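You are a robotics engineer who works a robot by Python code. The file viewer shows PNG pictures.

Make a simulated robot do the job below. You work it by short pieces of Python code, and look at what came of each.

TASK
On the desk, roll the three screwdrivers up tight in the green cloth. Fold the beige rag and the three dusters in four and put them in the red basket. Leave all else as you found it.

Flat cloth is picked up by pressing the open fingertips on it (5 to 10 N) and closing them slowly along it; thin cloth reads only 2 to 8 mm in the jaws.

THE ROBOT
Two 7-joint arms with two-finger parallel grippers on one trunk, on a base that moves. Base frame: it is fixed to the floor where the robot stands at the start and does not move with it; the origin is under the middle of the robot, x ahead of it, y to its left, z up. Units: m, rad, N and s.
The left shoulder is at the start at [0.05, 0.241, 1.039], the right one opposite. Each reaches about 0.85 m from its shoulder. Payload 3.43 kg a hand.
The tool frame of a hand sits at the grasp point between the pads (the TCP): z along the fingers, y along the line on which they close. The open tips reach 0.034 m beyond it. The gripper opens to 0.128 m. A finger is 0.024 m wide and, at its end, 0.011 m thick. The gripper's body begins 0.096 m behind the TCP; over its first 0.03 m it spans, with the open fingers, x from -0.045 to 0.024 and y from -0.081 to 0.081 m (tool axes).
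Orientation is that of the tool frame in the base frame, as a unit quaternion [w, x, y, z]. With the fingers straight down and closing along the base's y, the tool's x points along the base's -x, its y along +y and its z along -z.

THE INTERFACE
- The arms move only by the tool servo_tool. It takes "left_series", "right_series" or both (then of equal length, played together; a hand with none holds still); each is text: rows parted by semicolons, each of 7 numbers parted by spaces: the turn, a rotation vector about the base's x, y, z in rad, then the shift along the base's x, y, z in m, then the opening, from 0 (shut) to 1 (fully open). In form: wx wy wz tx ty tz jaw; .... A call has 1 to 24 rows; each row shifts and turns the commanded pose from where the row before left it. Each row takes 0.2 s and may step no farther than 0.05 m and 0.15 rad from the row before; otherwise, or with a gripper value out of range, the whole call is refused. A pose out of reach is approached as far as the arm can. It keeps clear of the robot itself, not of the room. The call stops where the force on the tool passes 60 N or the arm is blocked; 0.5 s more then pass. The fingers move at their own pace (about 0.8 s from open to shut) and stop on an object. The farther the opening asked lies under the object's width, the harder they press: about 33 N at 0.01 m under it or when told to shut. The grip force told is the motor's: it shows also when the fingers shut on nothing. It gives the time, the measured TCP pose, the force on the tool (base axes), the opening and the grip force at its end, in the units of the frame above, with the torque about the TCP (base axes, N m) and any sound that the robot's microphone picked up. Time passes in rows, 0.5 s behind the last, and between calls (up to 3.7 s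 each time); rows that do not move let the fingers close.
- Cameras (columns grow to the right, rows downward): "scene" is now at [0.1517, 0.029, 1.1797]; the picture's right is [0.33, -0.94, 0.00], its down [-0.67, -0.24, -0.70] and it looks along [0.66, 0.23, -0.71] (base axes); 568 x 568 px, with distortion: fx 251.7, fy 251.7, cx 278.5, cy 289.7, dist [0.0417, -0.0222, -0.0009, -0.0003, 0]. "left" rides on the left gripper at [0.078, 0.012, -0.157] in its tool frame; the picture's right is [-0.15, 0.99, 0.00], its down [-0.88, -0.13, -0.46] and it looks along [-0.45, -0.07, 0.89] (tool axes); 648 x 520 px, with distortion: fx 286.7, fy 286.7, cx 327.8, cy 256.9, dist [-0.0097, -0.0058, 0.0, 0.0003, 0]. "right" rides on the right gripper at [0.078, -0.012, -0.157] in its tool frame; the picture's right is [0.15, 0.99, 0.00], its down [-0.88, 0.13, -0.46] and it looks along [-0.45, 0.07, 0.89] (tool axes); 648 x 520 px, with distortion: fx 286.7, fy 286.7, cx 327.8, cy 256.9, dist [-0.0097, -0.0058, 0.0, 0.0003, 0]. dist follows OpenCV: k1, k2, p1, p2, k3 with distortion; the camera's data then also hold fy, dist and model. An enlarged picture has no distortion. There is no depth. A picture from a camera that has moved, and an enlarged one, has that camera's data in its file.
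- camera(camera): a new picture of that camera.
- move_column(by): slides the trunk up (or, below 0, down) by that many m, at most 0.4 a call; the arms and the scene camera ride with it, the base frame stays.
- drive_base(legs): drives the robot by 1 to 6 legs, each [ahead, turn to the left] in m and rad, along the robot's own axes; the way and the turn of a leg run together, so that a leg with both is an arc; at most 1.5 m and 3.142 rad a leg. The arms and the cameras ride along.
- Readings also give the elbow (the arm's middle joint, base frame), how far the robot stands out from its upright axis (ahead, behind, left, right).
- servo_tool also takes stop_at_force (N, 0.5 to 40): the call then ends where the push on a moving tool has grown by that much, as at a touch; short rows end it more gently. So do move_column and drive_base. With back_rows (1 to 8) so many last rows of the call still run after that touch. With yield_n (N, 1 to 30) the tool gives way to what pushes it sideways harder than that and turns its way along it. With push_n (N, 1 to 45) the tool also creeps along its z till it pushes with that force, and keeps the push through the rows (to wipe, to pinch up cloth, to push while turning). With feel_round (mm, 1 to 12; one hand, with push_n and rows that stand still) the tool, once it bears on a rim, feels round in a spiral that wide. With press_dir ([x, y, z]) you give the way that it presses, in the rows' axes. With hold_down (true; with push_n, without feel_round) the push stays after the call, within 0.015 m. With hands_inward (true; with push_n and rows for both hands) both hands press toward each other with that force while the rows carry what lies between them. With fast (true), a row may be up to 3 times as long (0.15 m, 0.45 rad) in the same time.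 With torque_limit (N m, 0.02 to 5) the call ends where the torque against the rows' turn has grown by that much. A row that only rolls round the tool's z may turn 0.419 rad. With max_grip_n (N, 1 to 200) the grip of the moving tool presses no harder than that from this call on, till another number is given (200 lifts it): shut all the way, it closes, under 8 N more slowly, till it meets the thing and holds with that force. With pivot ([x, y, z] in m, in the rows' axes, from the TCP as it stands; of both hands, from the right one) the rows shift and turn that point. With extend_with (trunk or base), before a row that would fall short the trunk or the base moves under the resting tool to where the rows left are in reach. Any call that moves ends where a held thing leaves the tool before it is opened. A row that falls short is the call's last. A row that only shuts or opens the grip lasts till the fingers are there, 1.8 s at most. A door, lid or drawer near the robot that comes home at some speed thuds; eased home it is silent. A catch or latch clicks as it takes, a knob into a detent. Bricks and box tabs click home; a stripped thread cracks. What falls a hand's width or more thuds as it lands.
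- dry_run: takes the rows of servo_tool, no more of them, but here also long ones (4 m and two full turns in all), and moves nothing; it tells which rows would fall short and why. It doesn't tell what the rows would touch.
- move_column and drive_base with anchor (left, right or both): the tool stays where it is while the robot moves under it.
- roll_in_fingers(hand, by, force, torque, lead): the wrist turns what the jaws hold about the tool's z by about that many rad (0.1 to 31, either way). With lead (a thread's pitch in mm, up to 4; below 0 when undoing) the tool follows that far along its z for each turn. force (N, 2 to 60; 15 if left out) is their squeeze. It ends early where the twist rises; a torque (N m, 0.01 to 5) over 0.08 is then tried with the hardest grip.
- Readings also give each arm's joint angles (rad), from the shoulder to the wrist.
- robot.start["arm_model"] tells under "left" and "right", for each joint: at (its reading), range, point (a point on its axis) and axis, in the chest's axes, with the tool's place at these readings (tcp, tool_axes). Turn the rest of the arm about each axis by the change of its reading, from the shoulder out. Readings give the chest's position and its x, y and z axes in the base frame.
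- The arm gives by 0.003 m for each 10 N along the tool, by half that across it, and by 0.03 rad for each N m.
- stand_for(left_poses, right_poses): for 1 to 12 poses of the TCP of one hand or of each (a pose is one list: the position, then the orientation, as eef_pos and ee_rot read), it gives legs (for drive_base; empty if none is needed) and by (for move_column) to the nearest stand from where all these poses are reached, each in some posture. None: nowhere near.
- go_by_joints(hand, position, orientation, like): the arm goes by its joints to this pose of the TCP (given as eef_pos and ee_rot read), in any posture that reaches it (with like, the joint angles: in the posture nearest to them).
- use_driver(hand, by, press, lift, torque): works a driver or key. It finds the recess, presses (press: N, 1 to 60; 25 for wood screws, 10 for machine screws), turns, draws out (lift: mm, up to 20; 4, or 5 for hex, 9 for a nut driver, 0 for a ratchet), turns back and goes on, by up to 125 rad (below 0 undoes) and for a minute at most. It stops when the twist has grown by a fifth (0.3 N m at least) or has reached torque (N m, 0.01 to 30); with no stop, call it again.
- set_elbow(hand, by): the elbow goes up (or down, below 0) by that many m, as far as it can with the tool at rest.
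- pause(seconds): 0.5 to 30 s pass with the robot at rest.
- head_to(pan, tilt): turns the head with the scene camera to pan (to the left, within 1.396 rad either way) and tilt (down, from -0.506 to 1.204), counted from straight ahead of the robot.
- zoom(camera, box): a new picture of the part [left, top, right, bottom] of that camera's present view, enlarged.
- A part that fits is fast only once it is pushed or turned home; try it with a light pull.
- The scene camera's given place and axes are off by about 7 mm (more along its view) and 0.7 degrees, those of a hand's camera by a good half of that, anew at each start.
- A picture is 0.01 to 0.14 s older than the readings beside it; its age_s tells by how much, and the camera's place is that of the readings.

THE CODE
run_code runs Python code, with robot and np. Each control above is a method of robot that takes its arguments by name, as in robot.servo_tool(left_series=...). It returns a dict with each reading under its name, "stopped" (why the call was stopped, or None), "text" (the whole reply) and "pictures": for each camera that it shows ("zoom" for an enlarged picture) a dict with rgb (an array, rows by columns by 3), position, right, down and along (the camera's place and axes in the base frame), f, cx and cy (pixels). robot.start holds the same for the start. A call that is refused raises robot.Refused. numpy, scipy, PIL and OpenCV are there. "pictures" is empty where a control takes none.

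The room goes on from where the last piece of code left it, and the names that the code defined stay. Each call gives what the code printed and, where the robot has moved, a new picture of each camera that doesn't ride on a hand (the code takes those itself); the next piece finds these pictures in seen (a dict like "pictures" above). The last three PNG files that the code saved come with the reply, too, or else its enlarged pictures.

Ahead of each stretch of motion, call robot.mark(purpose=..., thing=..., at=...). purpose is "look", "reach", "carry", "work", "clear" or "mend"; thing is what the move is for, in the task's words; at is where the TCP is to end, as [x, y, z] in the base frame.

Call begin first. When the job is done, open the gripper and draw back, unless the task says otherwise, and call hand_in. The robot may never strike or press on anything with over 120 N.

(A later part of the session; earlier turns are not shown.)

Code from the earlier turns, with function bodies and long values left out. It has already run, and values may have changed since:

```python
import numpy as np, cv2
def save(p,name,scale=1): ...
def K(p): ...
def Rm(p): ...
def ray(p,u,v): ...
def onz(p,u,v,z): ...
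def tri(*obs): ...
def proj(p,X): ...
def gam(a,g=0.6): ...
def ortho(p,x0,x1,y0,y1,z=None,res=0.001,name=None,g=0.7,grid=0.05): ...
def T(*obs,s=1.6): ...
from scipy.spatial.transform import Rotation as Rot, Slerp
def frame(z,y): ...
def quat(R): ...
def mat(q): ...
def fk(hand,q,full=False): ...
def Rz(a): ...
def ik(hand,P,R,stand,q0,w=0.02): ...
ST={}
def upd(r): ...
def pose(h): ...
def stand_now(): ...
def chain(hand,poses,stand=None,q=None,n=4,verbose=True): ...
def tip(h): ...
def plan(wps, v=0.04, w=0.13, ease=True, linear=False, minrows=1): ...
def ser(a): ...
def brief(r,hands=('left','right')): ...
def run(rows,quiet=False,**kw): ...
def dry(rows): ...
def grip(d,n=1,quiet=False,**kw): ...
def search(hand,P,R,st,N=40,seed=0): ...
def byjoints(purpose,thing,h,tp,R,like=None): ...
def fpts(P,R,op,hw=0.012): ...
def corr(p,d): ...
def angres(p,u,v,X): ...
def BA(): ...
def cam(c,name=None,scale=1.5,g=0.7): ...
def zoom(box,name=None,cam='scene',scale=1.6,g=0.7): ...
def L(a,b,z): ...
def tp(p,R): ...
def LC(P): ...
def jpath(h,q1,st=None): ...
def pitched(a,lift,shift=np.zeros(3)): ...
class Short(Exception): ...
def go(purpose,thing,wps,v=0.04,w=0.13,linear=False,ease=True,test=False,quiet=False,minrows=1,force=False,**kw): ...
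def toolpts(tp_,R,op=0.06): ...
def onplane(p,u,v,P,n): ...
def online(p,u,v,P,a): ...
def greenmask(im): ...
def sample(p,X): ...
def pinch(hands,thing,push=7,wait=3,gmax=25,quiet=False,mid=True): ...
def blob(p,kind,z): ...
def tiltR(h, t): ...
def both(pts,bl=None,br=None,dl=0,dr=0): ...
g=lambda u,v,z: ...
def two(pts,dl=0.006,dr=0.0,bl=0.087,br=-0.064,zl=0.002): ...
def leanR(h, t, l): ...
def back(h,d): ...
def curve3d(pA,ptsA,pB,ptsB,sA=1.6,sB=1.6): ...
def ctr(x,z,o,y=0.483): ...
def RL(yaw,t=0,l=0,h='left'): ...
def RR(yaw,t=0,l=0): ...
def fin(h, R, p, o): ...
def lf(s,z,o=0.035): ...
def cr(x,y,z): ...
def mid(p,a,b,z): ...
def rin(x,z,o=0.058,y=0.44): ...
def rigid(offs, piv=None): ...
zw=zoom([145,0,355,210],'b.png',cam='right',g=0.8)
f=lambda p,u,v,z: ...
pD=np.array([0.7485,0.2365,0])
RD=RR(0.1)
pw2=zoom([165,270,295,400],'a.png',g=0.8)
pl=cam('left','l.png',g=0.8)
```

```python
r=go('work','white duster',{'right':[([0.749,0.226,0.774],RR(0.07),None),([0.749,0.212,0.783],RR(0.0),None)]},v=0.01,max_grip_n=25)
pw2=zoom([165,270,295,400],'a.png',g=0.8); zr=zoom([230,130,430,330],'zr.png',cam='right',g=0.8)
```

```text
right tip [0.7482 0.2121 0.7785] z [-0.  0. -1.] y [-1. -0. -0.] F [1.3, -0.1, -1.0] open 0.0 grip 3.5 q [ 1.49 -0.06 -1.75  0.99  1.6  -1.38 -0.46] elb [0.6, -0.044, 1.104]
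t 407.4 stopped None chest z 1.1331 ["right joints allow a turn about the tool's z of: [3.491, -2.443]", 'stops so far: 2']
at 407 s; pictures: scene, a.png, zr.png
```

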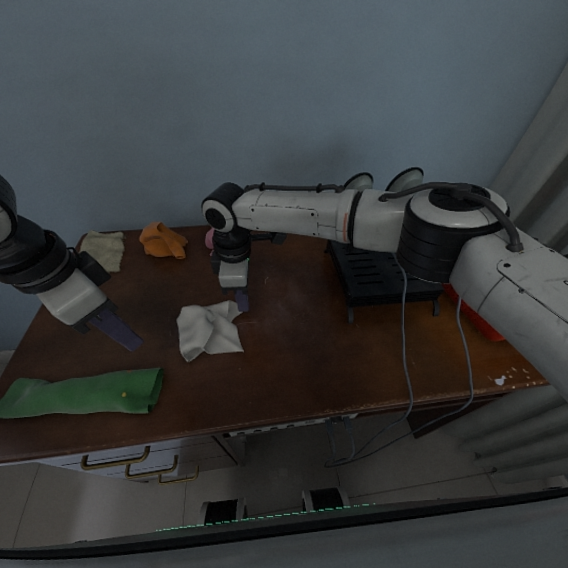

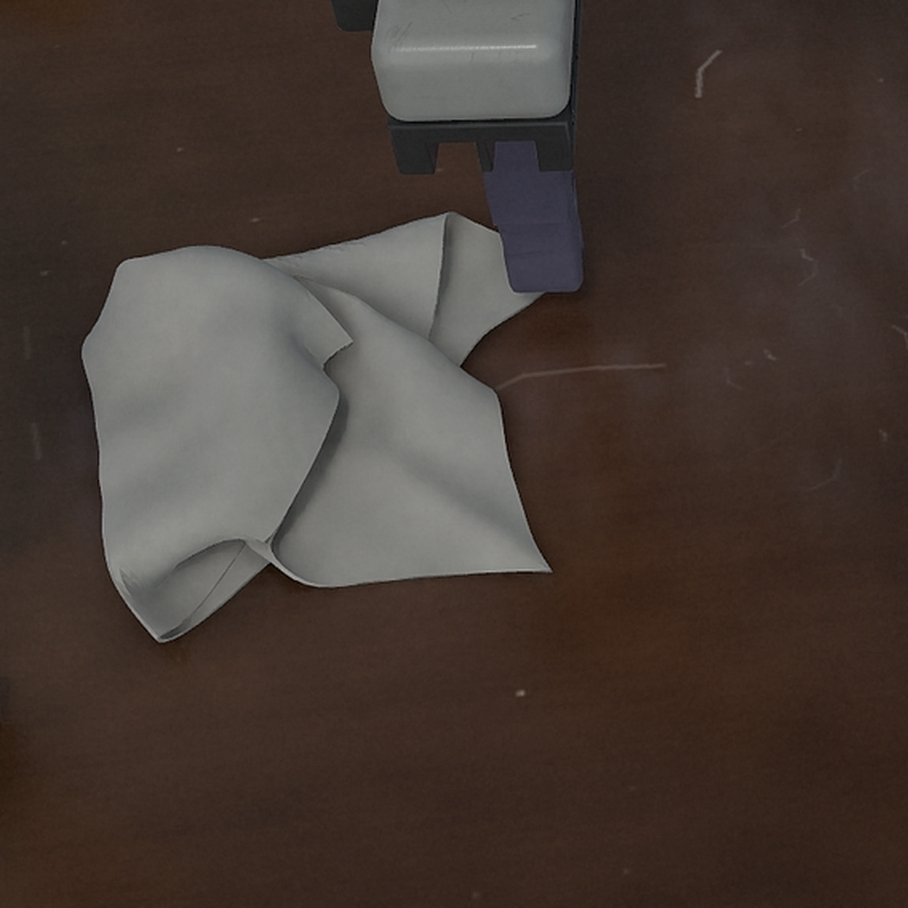

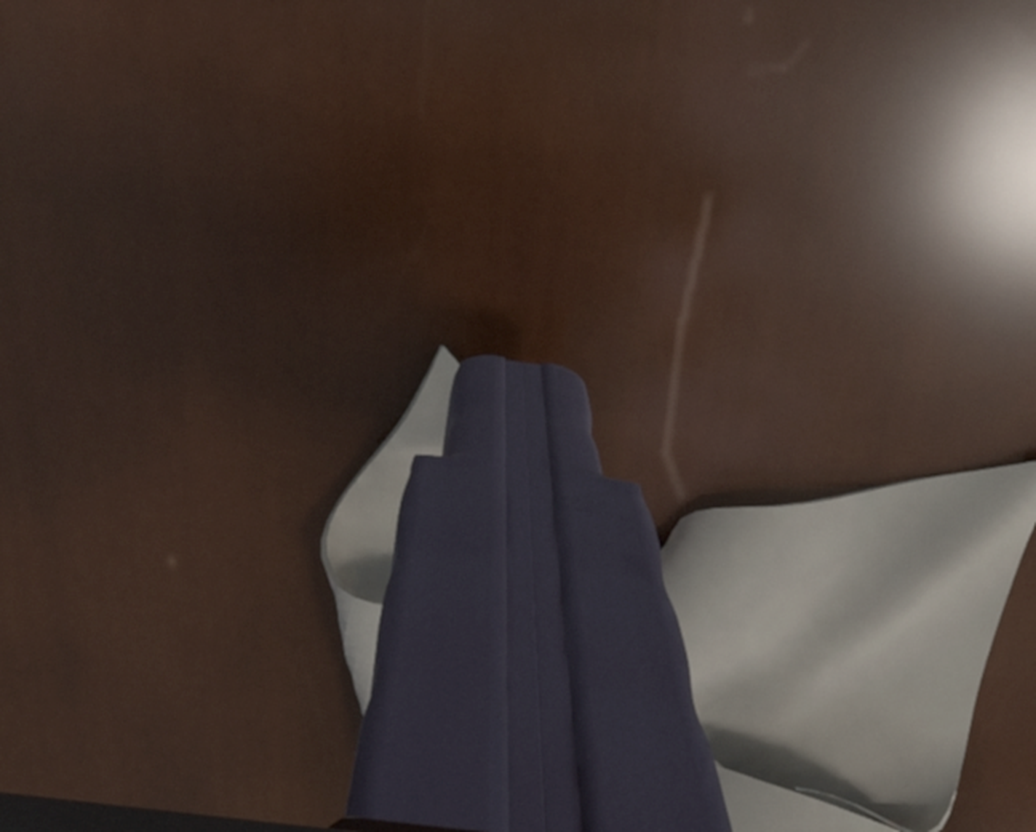

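```python
D=f(zr,443,346,0.763); print('D',D,'edge',f(pw2,543,294,0.763),f(pw2,510,315,0.763),f(pw2,485,335,0.763),f(pw2,462,365,0.763),'side',f(pw2,497,232,0.765),f(pw2,450,213,0.777),'over',f(pw2,440,270,0.772),f(pw2,431,335,0.766))
print('A',f(pw2,552,571,0.7645),f(pw2,520,490,0.764),f(pw2,430,577,0.764))
```

```text
D [0.7612 0.2043 0.763 ] edge [0.7479 0.2157 0.763 ] [0.7393 0.2267 0.763 ] [0.7312 0.2348 0.763 ] [0.7191 0.2416 0.763 ] side [0.7743 0.2336 0.765 ] [0.7741 0.2487 0.777 ] over [0.7528 0.251  0.772 ] [0.7297 0.2527 0.766 ]
A [0.6409 0.2067 0.7645] [0.67   0.2186 0.764 ] [0.6404 0.2446 0.764 ]
at 407 s; pictures: none, as the robot has not moved
```

```python
pD=np.array([0.7458,0.2245,0]); RD=RR(-0.76)
go('mend','white duster',{'right':[(pD+[0,-0.003,0.781],RR(-0.6),0.032),(pD+[0,0,0.772],RD,0.032),(pD+[0,0,0.7648],RD,0.032)]},v=[0.02,0.008,0.008],w=0.14,quiet=True,max_grip_n=200)
zr=zoom([230,130,430,330],'zr0.png',cam='right',g=0.8)
r=pinch(['right'],'white duster',push=7,wait=2,gmax=7.5)
zr=zoom([230,130,430,330],'zr.png',cam='right',g=0.8)
```

```text
right tip [0.7463 0.2249 0.7618] z [-0.01  0.   -1.  ] y [-0.72  0.69  0.01] F [-0.2, -1.2, 7.1] open 0.0119 grip 7.1 q [ 1.44 -0.12 -1.74  0.9   1.58 -1.37  0.28] elb [0.595, -0.027, 1.092]
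t 412.1 stopped None chest z 1.1341 ["right joints allow a turn about the tool's z of: [2.618, -3.142]", 'stops so far: 2']
at 412 s; pictures: scene, zr0.png, zr.png
```

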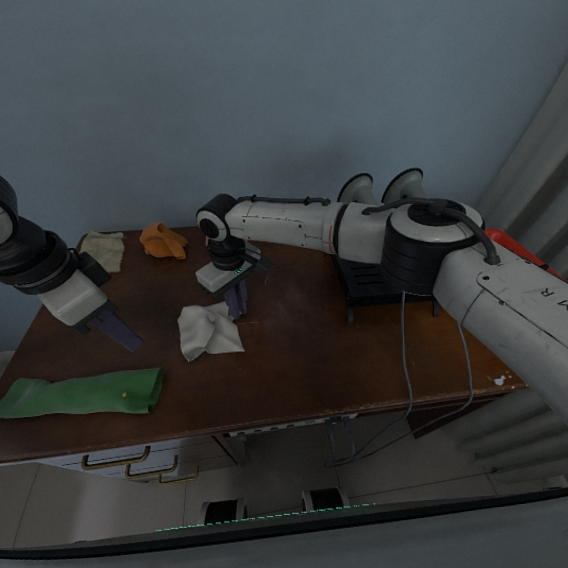

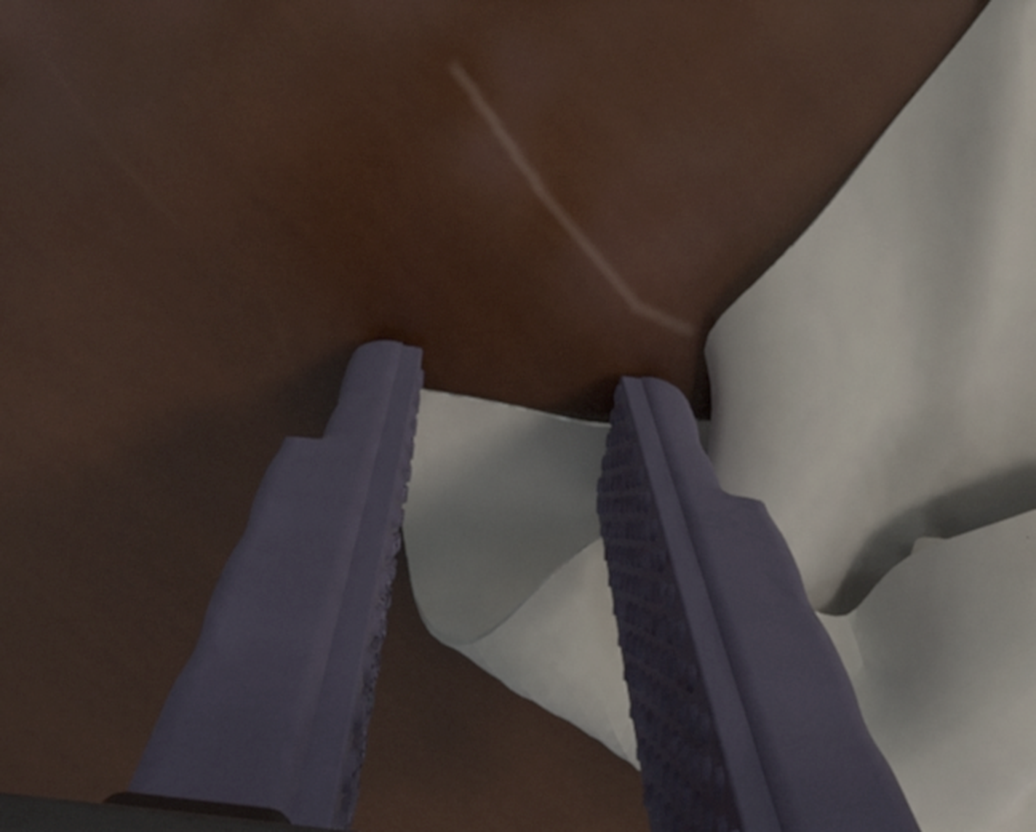

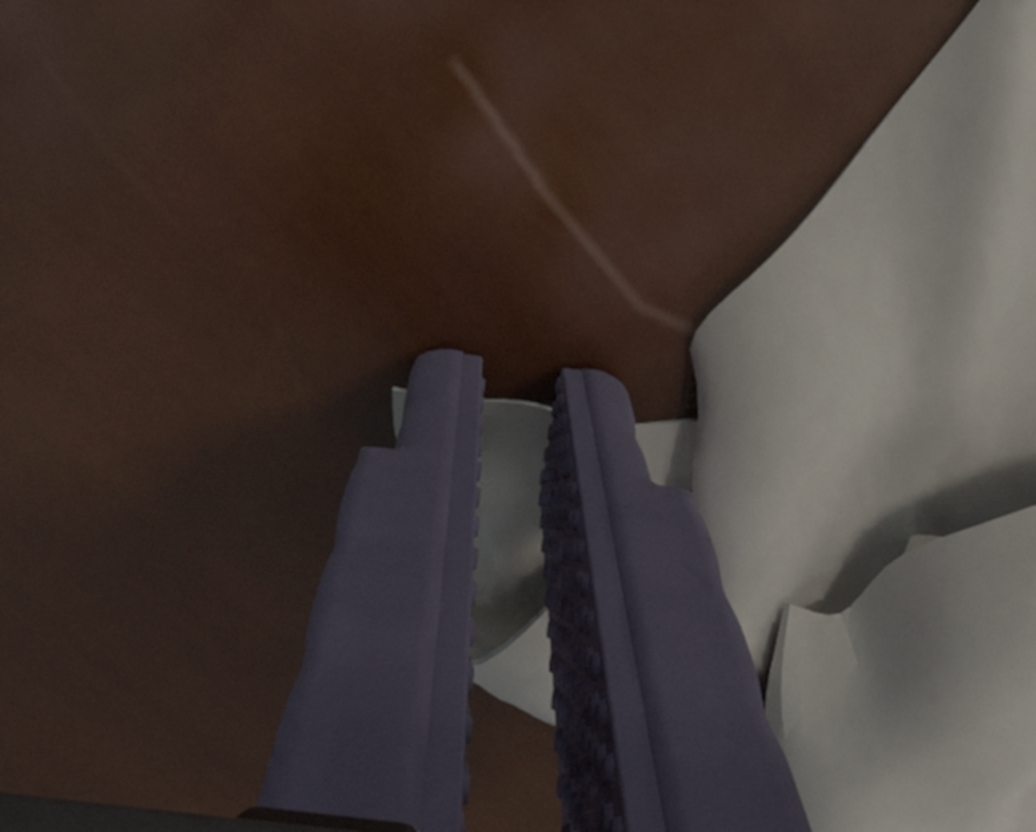

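```python
r=run({'right':np.array([[0,0,0,0,0,0,0.0]]*2)},max_grip_n=30,push_n=7)
zr=zoom([270,170,390,290],'zr.png',cam='right',g=0.8)
```

```text
right tip [0.7464 0.2249 0.7617] z [-0.  0. -1.] y [-0.72  0.69  0.  ] F [-0.2, -2.8, 8.4] open 0.0087 grip 31.2 q [ 1.44 -0.12 -1.74  0.91  1.57 -1.37  0.28] elb [0.595, -0.027, 1.092]
t 413.3 stopped None chest z 1.1341 ["right joints allow a turn about the tool's z of: [2.618, -3.142]", 'stops so far: 2']
at 413 s; pictures: scene, zr.png
```

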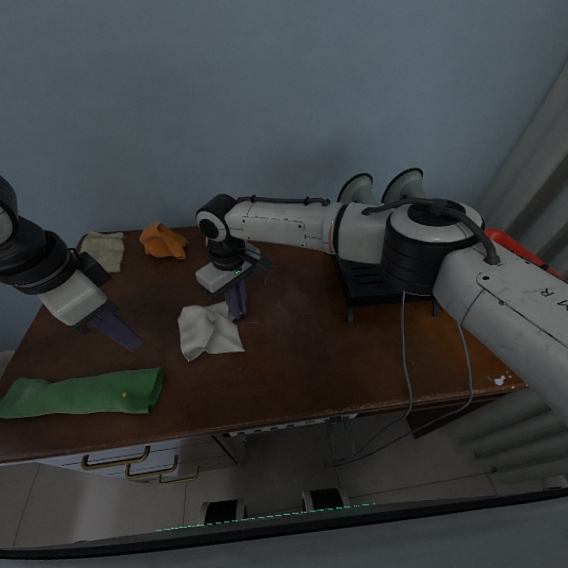

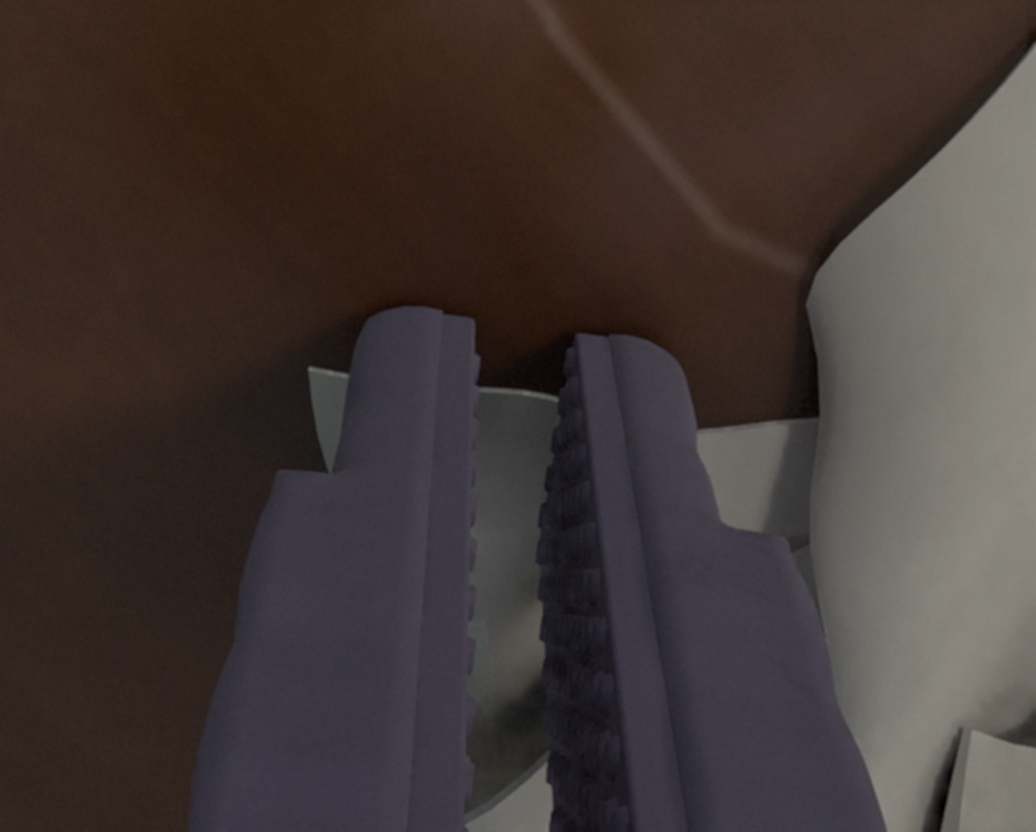

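```python
r=go('work','white duster',{'right':[([0.747,0.218,0.776],RR(-0.78),None),([0.745,0.17,0.797],RR(-0.95,0,0.0),None),([0.735,0.125,0.80],RR(-1.1,0,0.0),None)],
     'left':[([0.616,0.385,0.878],RL(0.9,0,0.1),None),([0.62,0.345,0.865],RL(1.2,0,0.08),None),([0.625,0.30,0.845],RL(1.5,0,0.05),0.032)]},v=[0.012,0.028,0.028])
pw2=zoom([165,270,295,400],'a.png',g=0.8); pl=cam('left','l.png',g=0.8); pr=cam('right','r.png',g=0.8)
```

```text
right tip [0.7461 0.2085 0.7789] z [-0.  0. -1.] y [-0.68  0.73  0.  ] F [1.2, 0.2, -0.3] open 0.0 grip 0.0 q [ 1.48 -0.04 -1.73  1.02  1.57 -1.39  0.38] elb [0.601, -0.05, 1.1019]
left tip [0.6169 0.378  0.8756] z [ 0.08 -0.05 -1.  ] y [0.56 0.83 0.  ] F [-0.9, 1.8, 0.1] open 0.0311 grip 0.0 q [ 1.58  1.02 -1.54  2.14  1.55 -1.51  0.47] elb [0.433, 0.645, 1.136]
t 414.4 stopped stopped in row 3 (right hand): the held thing left the tool; the commanded pose is now the measured one chest z 1.1341 ["left joints allow a turn about the tool's z of: [3.491, -2.443]", "right joints allow a turn about the tool's z of: [2.618, -3.316]", 'stops so far: 2', 'stopped in row 3 (right hand): the held thing left the tool; the commanded pose is now the measured one']
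at 414 s; pictures: scene, a.png, l.png, r.png
```

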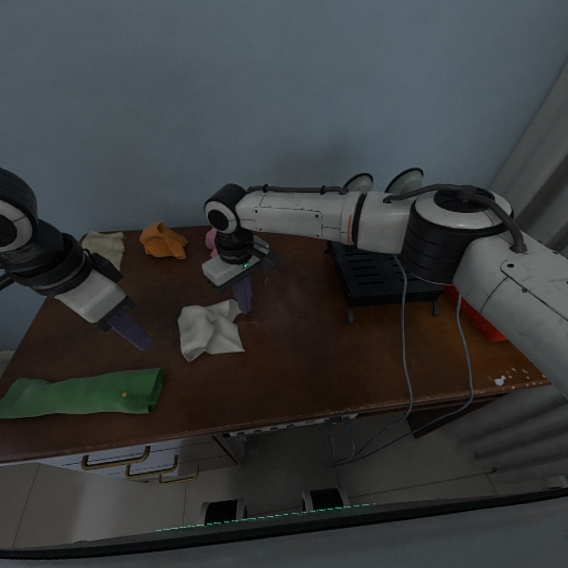

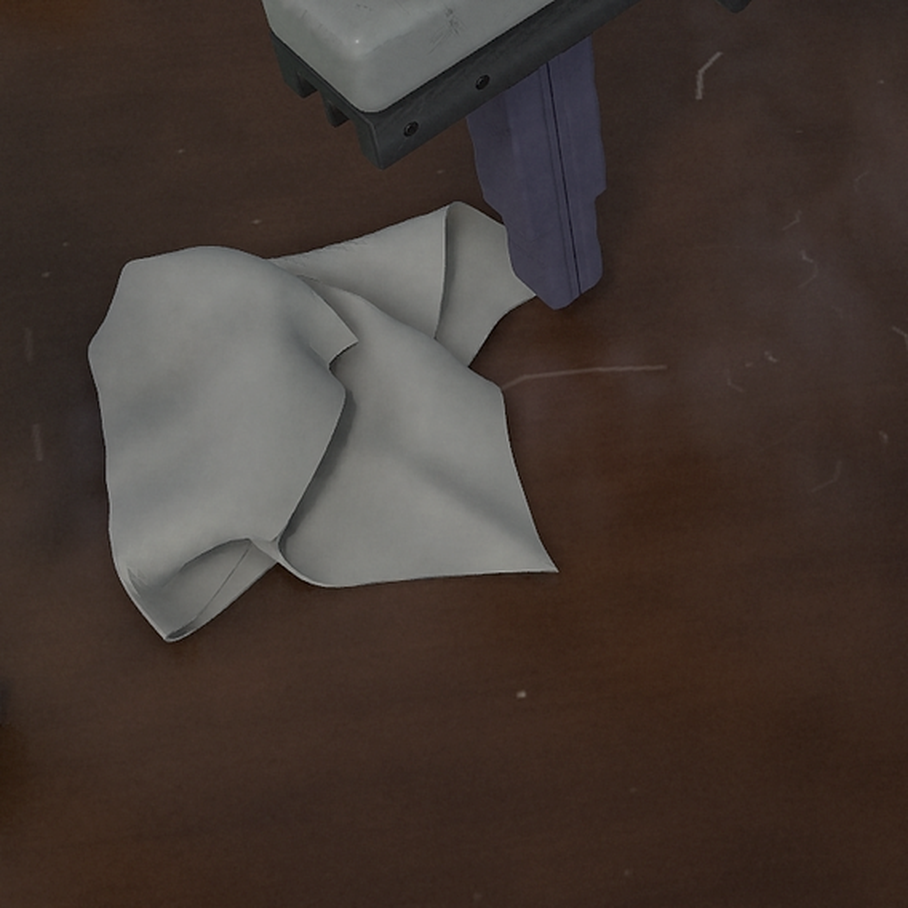

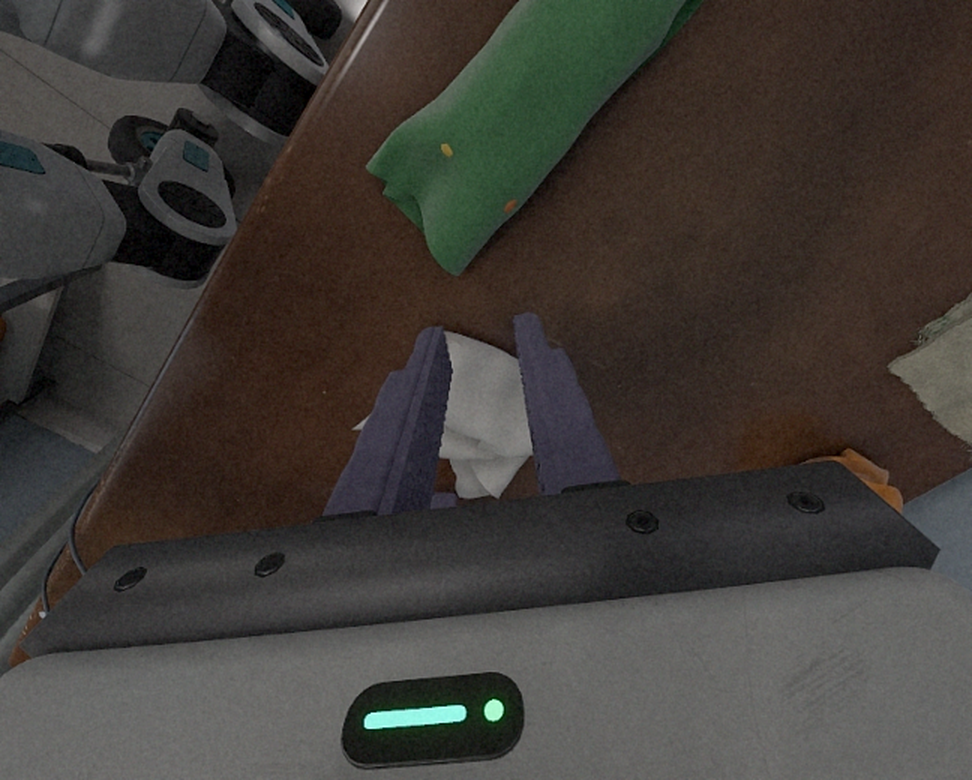

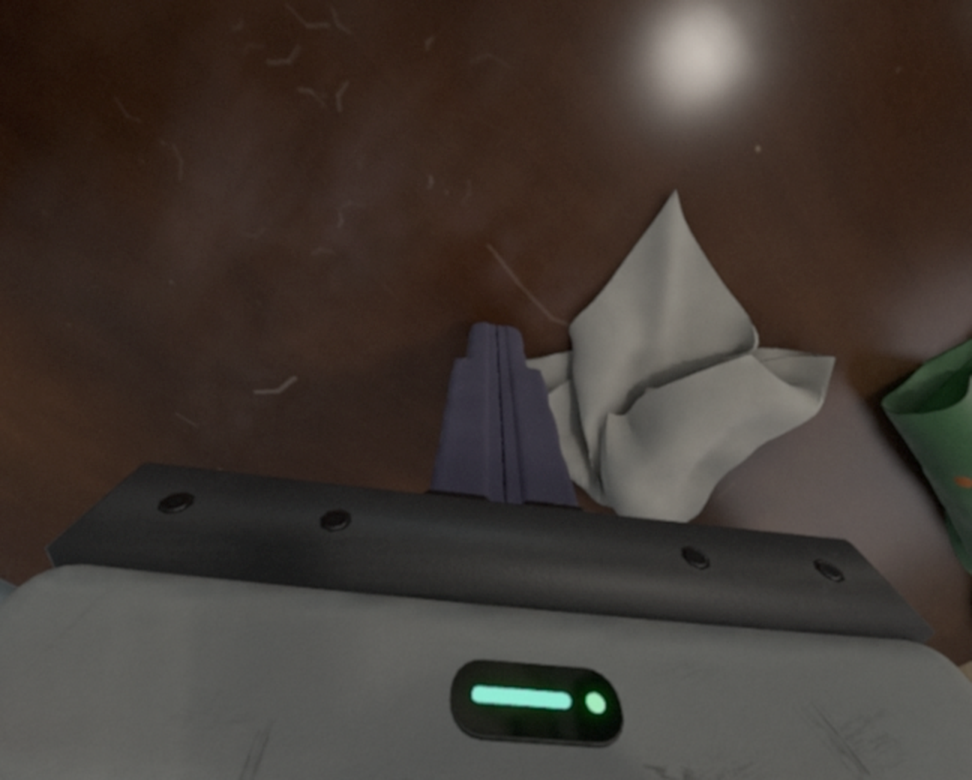

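```python
print(f(pw2,558,572,0.7645),f(pw2,522,490,0.764),f(pw2,430,577,0.764))
pA=np.array([0.6565,0.2415,0]); RA=RL(1.57)
r=go('mend','white duster',{'left':[([0.63,0.34,0.86],RL(1.2,0,0.05),0.045),(pA+[0,0.01,0.82],RL(1.5),0.048),(pA+[0,0,0.785],RA,0.048),(pA+[0,0,0.766],RA,0.048)],
 'right':[([0.73,0.15,0.84],RR(-0.6,0,0.1),0.03),([0.68,0.09,0.92],RR(-0.3,0,0.25),0.04),([0.66,0.08,0.96],RR(-0.15,0,0.35),0.04),([0.655,0.08,0.965],RR(-0.1,0,0.4),0.04)]},v=[0.04,0.04,0.025,0.01],max_grip_n=200)
zl=zoom([230,130,430,330],'zl0.png',cam='left',g=0.8)
r=pinch(['left'],'white duster',push=8.5,wait=2,gmax=12)
zl=zoom([230,130,430,330],'zl.png',cam='left',g=0.8)
```

```text
[0.641  0.2051 0.7645] [0.6705 0.2183 0.764 ] [0.6408 0.245  0.764 ]
left tip [0.657  0.2409 0.7663] z [-0. -0. -1.] y [-0.  1. -0.] F [-1.4, 1.9, 0.4] open 0.0481 grip 0.1 q [ 1.39  0.45 -1.66  1.73  1.39 -1.43  1.24] elb [0.543, 0.516, 1.081]
right tip [0.6545 0.0797 0.9652] z [ 0.04  0.38 -0.92] y [-0.99  0.1  -0.  ] F [1.6, 0.0, -1.4] open 0.0401 grip 0.0 q [ 1.68  0.82 -1.43  1.99  1.81 -1.35 -0.22] elb [0.532, -0.298, 1.161]
t 416.9 stopped None chest z 1.1339 ["left joints allow a turn about the tool's z of: [4.189, -1.745]", "right joints allow a turn about the tool's z of: [3.316, -2.793]", 'stops so far: 2']
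left tip [0.6572 0.2411 0.7618] z [ 0.  0. -1.] y [-0.  1.  0.] F [0.0, 3.2, 9.5] open 0.0027 grip 13.6 q [ 1.38  0.45 -1.66  1.73  1.37 -1.43  1.25] elb [0.543, 0.514, 1.078]
t 421.5 stopped None chest z 1.134 ["left joints allow a turn about the tool's z of: [4.189, -1.745]", 'stops so far: 2']
at 422 s; pictures: scene, zl0.png, zl.png
```

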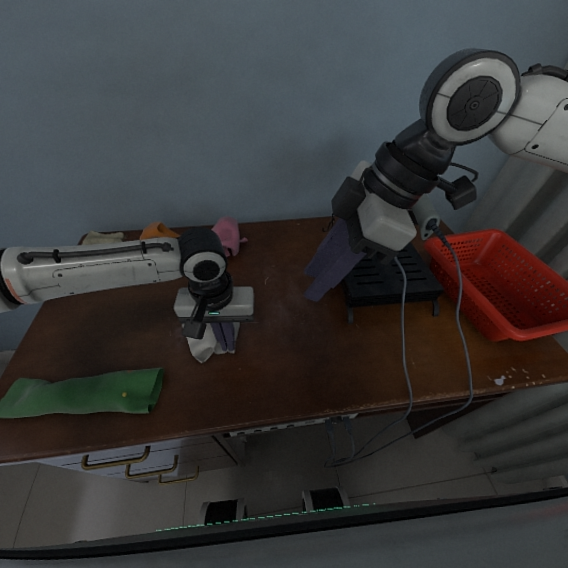

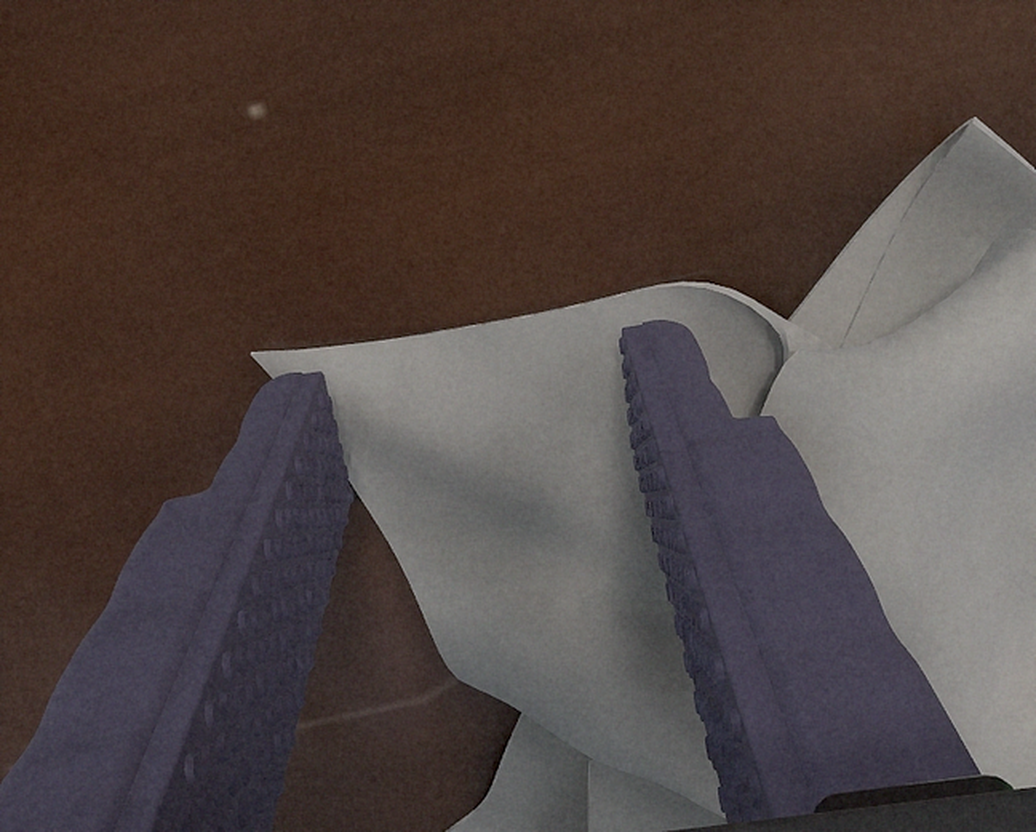

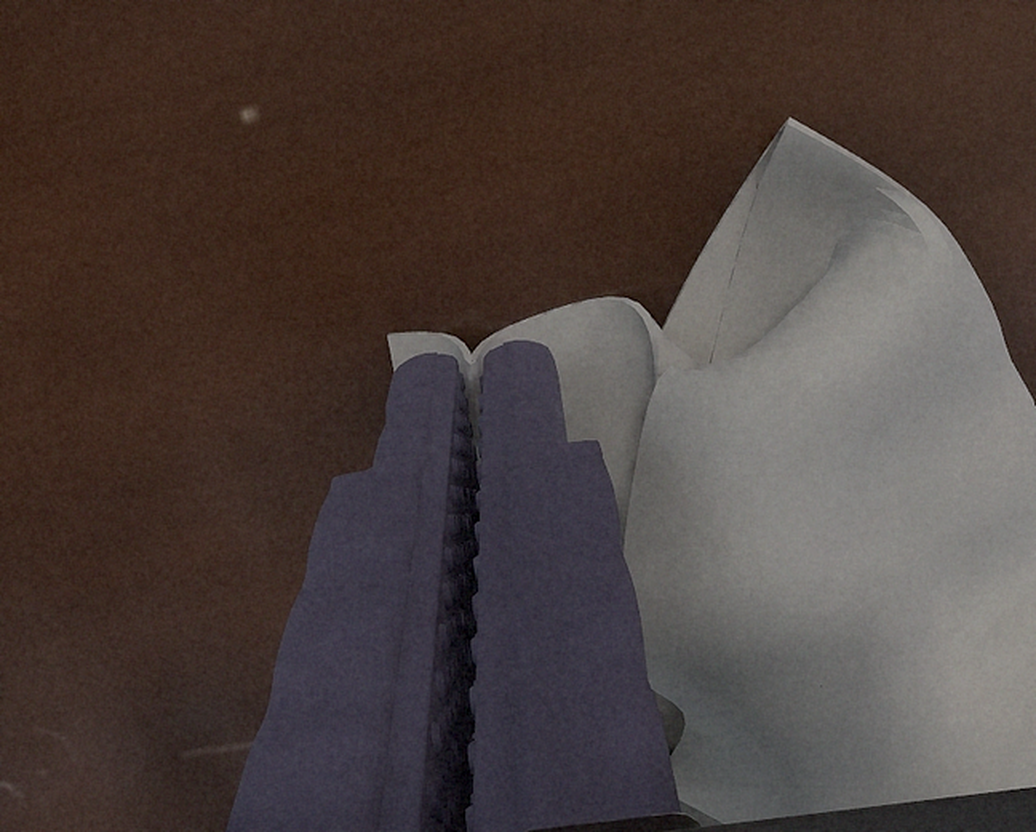

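```python
r=go('work','white duster',{'left':[([0.657,0.243,0.78],RL(1.55),None),([0.665,0.265,0.90],RL(1.1,0,0.05),None),([0.66,0.28,1.02],RL(0.5,0,0.2),None),([0.65,0.275,1.11],RL(0.0,0,0.4),None)]},v=[0.015,0.04,0.04,0.035],max_grip_n=25)
pw2=zoom([130,100,330,360],'a.png',g=0.8); pl=cam('left','l.png',g=0.8); pr=cam('right','r.png',g=0.8)
```

```text
left tip [0.6492 0.2757 1.1062] z [ 0.   -0.39 -0.92] y [1. 0. 0.] F [0.3, 1.2, -0.1] open 0.0026 grip 32.7 q [ 1.76  0.7  -1.1   1.66  2.02 -1.79 -0.48] elb [0.499, 0.582, 1.19]
t 425.1 stopped None chest z 1.1338 ["left joints allow a turn about the tool's z of: [2.618, -3.665]", 'stops so far: 2']
at 426 s; pictures: scene, a.png, l.png, r.png
```

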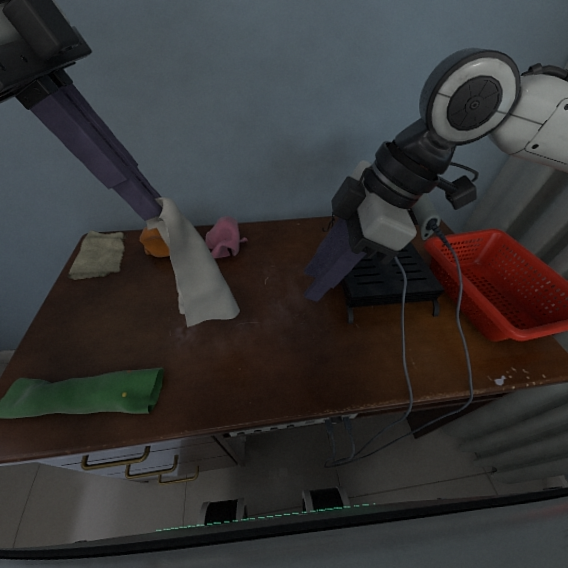

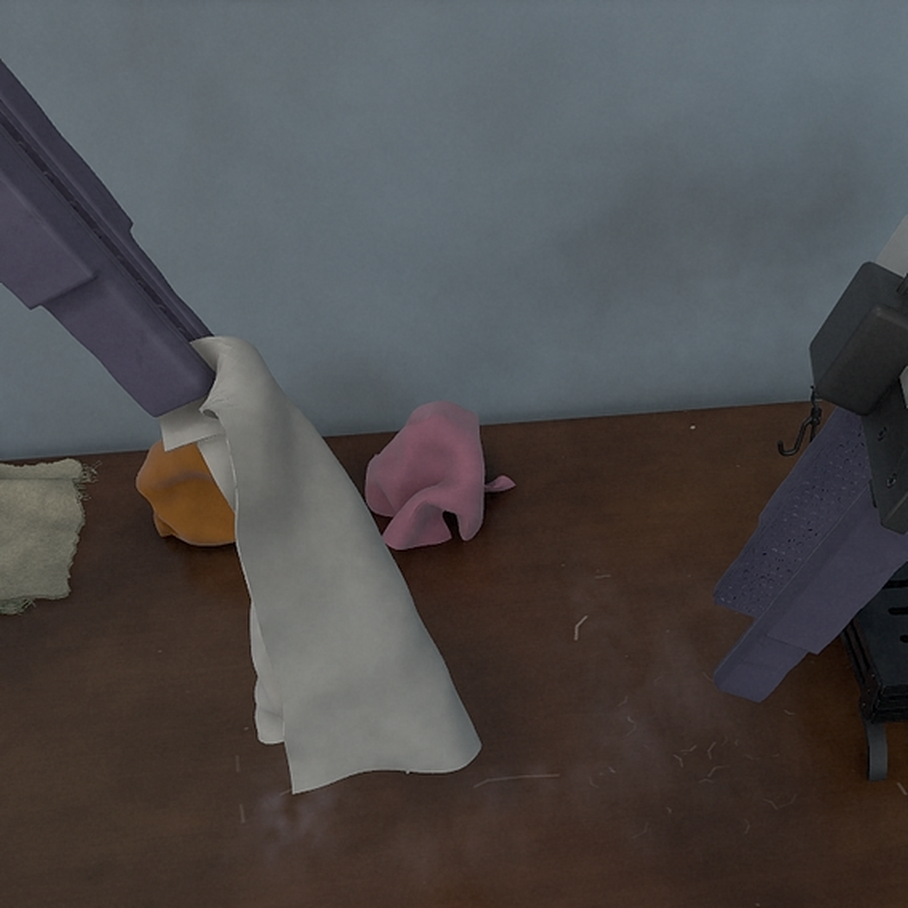

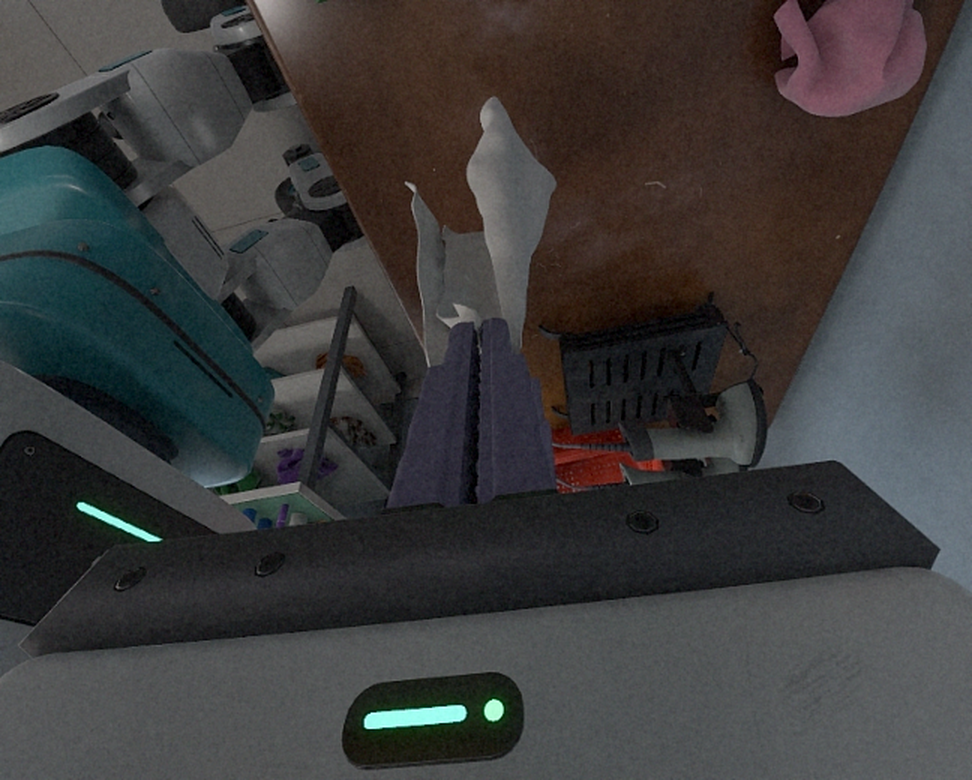

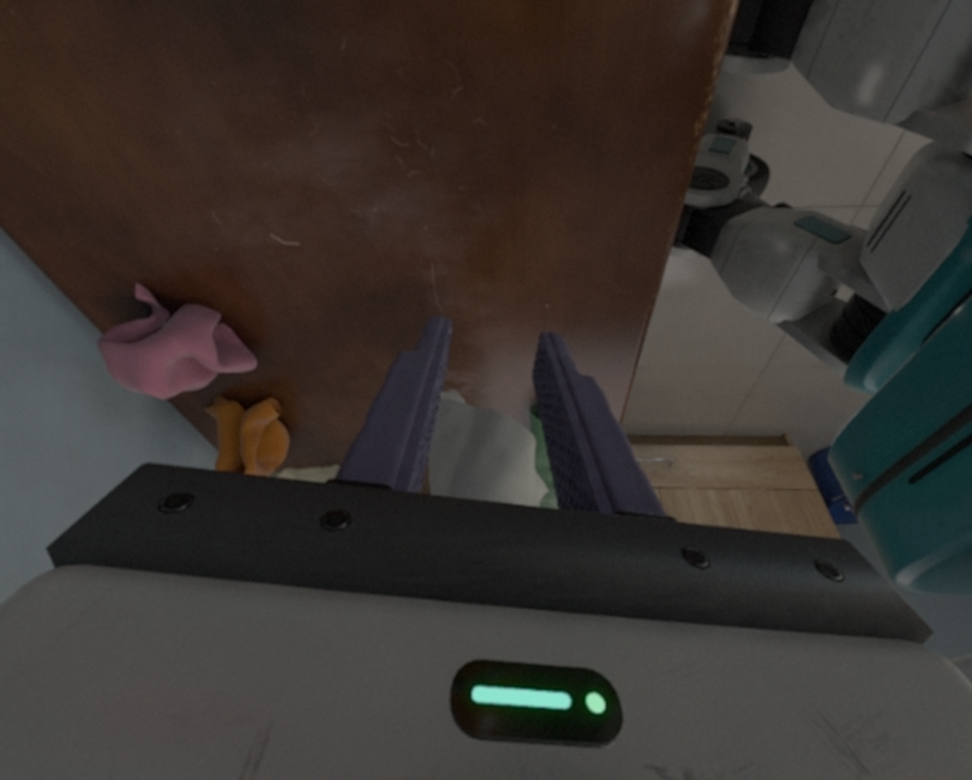

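```python
zl=zoom([240,50,410,260],'zl.png',cam='left',g=0.8); z2=zoom([160,255,255,350],'z2.png',g=0.8); zr=zoom([265,235,385,355],'zr.png',cam='right',g=0.7)
print(tri((pw2,293/1.6,793/1.6),(pl,406/1.5,183/1.5)))
```

```text
(array([0.6017, 0.2802, 0.9326]), [0.001, 0.001])
at 429 s; pictures: zl.png, z2.png, zr.png
```

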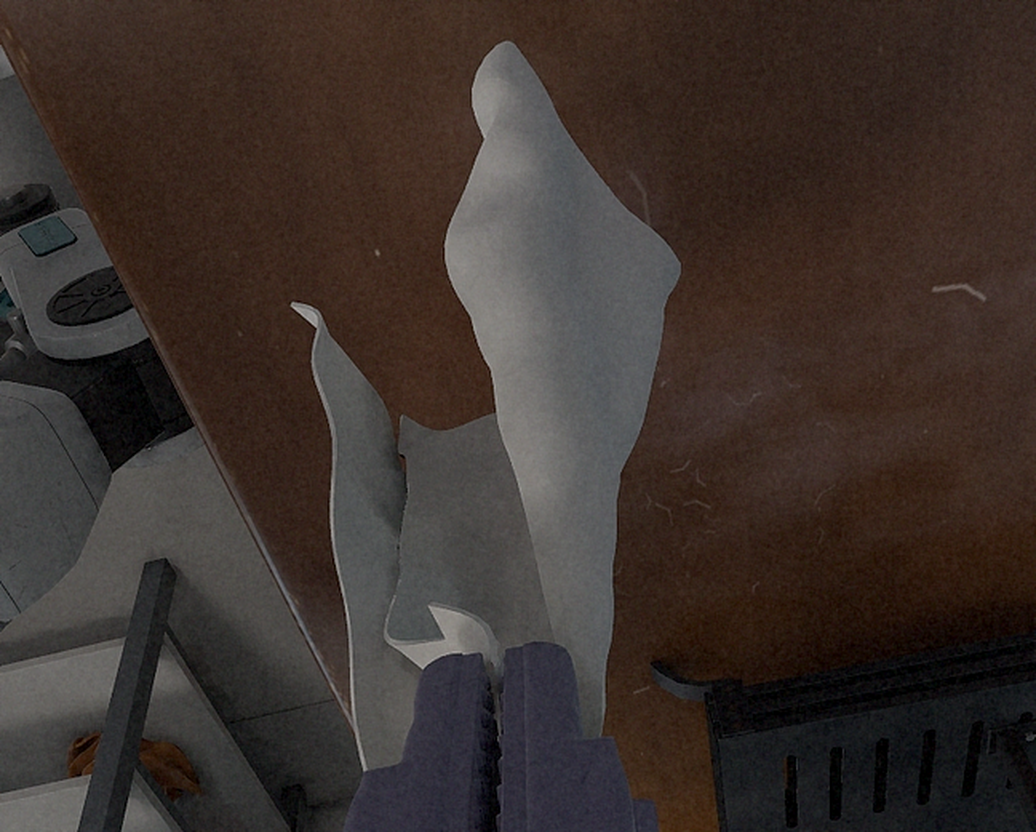

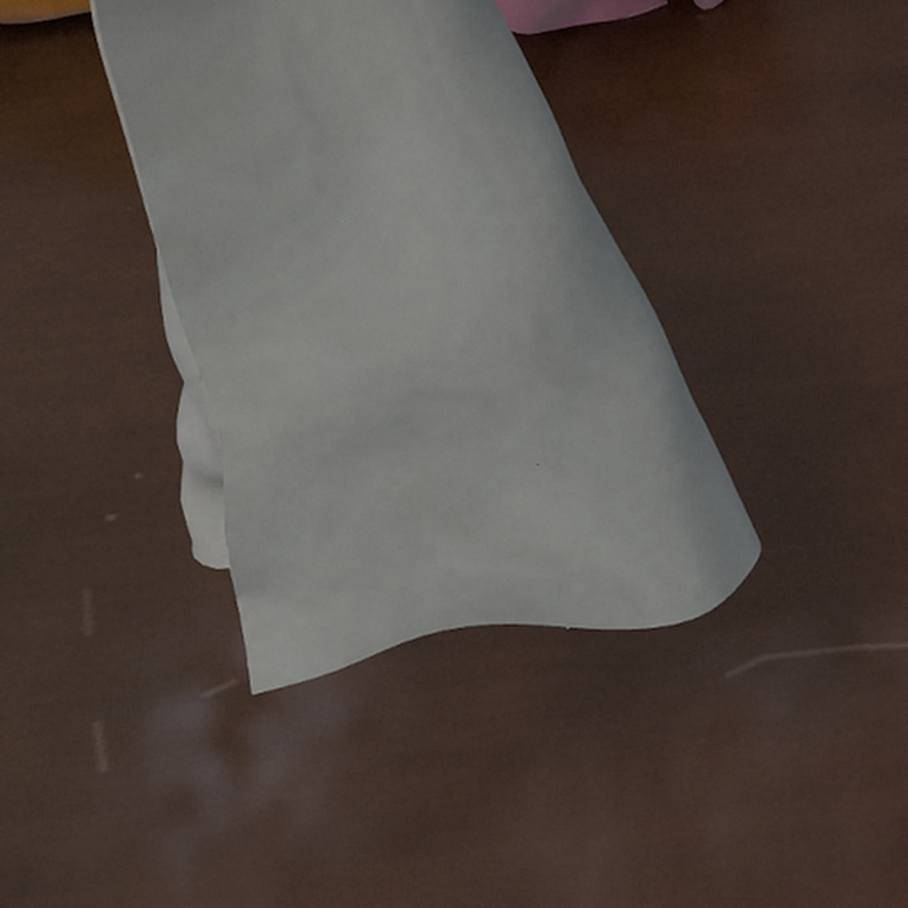

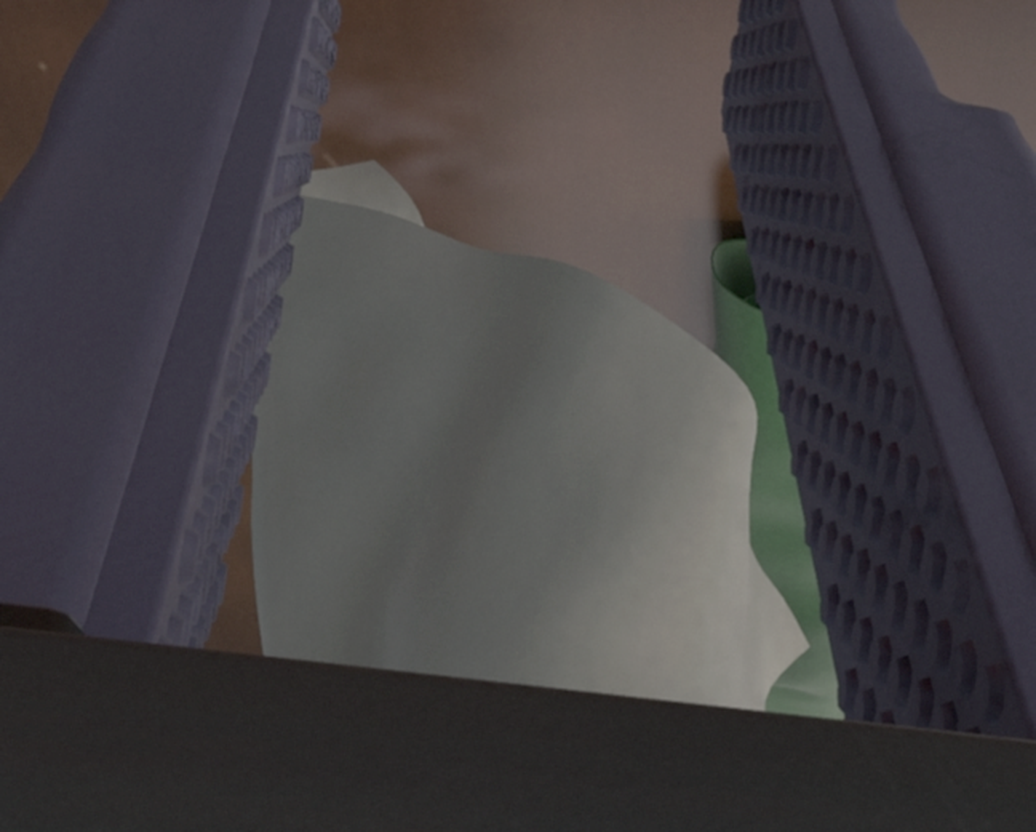

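```python
w={'left':[([0.675,0.29,1.12],RL(1.4,0,0.0) if False else Rot.from_rotvec([-0.2,0,0]).as_matrix()@RL(1.4),None),([0.69,0.30,1.13],Rot.from_rotvec([-0.05,0,0]).as_matrix()@RL(2.8),None)],
   'right':[([0.675,0.10,0.965],RR(-0.2,0,0.75),0.04),([0.695,0.14,0.965],RR(-0.3,0,1.1),0.04)]}
if go('work','white duster',w,w=0.145,test=True):
    r=go('work','white duster',w,w=0.145)
    robot.pause(seconds=0.6)
    pw2=zoom([130,100,330,360],'a.png',g=0.8); pl=cam('left','l.png',g=0.8); pr=cam('right','r.png',g=0.8)
```

```text
21 rows every row is in reach
left tip [0.6903 0.2996 1.1289] z [ 0.   -0.05 -1.  ] y [-0.94  0.33 -0.02] F [-1.1, 1.3, -0.1] open 0.0024 grip 32.8 q [ 2.15  0.47 -1.6   1.34  2.07 -1.87  2.13] elb [0.499, 0.519, 1.29]
right tip [0.6958 0.1403 0.9649] z [ 0.26  0.86 -0.45] y [-0.96  0.3   0.01] F [1.3, -0.6, -0.4] open 0.0401 grip 0.2 q [ 1.24  1.05 -1.35  2.12  1.71 -0.52 -0.35] elb [0.472, -0.349, 1.082]
t 433.2 stopped None chest z 1.1337 ["left joints allow a turn about the tool's z of: [5.061, -1.222]", "right joints allow a turn about the tool's z of: [4.189, -2.618]", 'stops so far: 2']
at 435 s; pictures: scene, a.png, l.png, r.png
```

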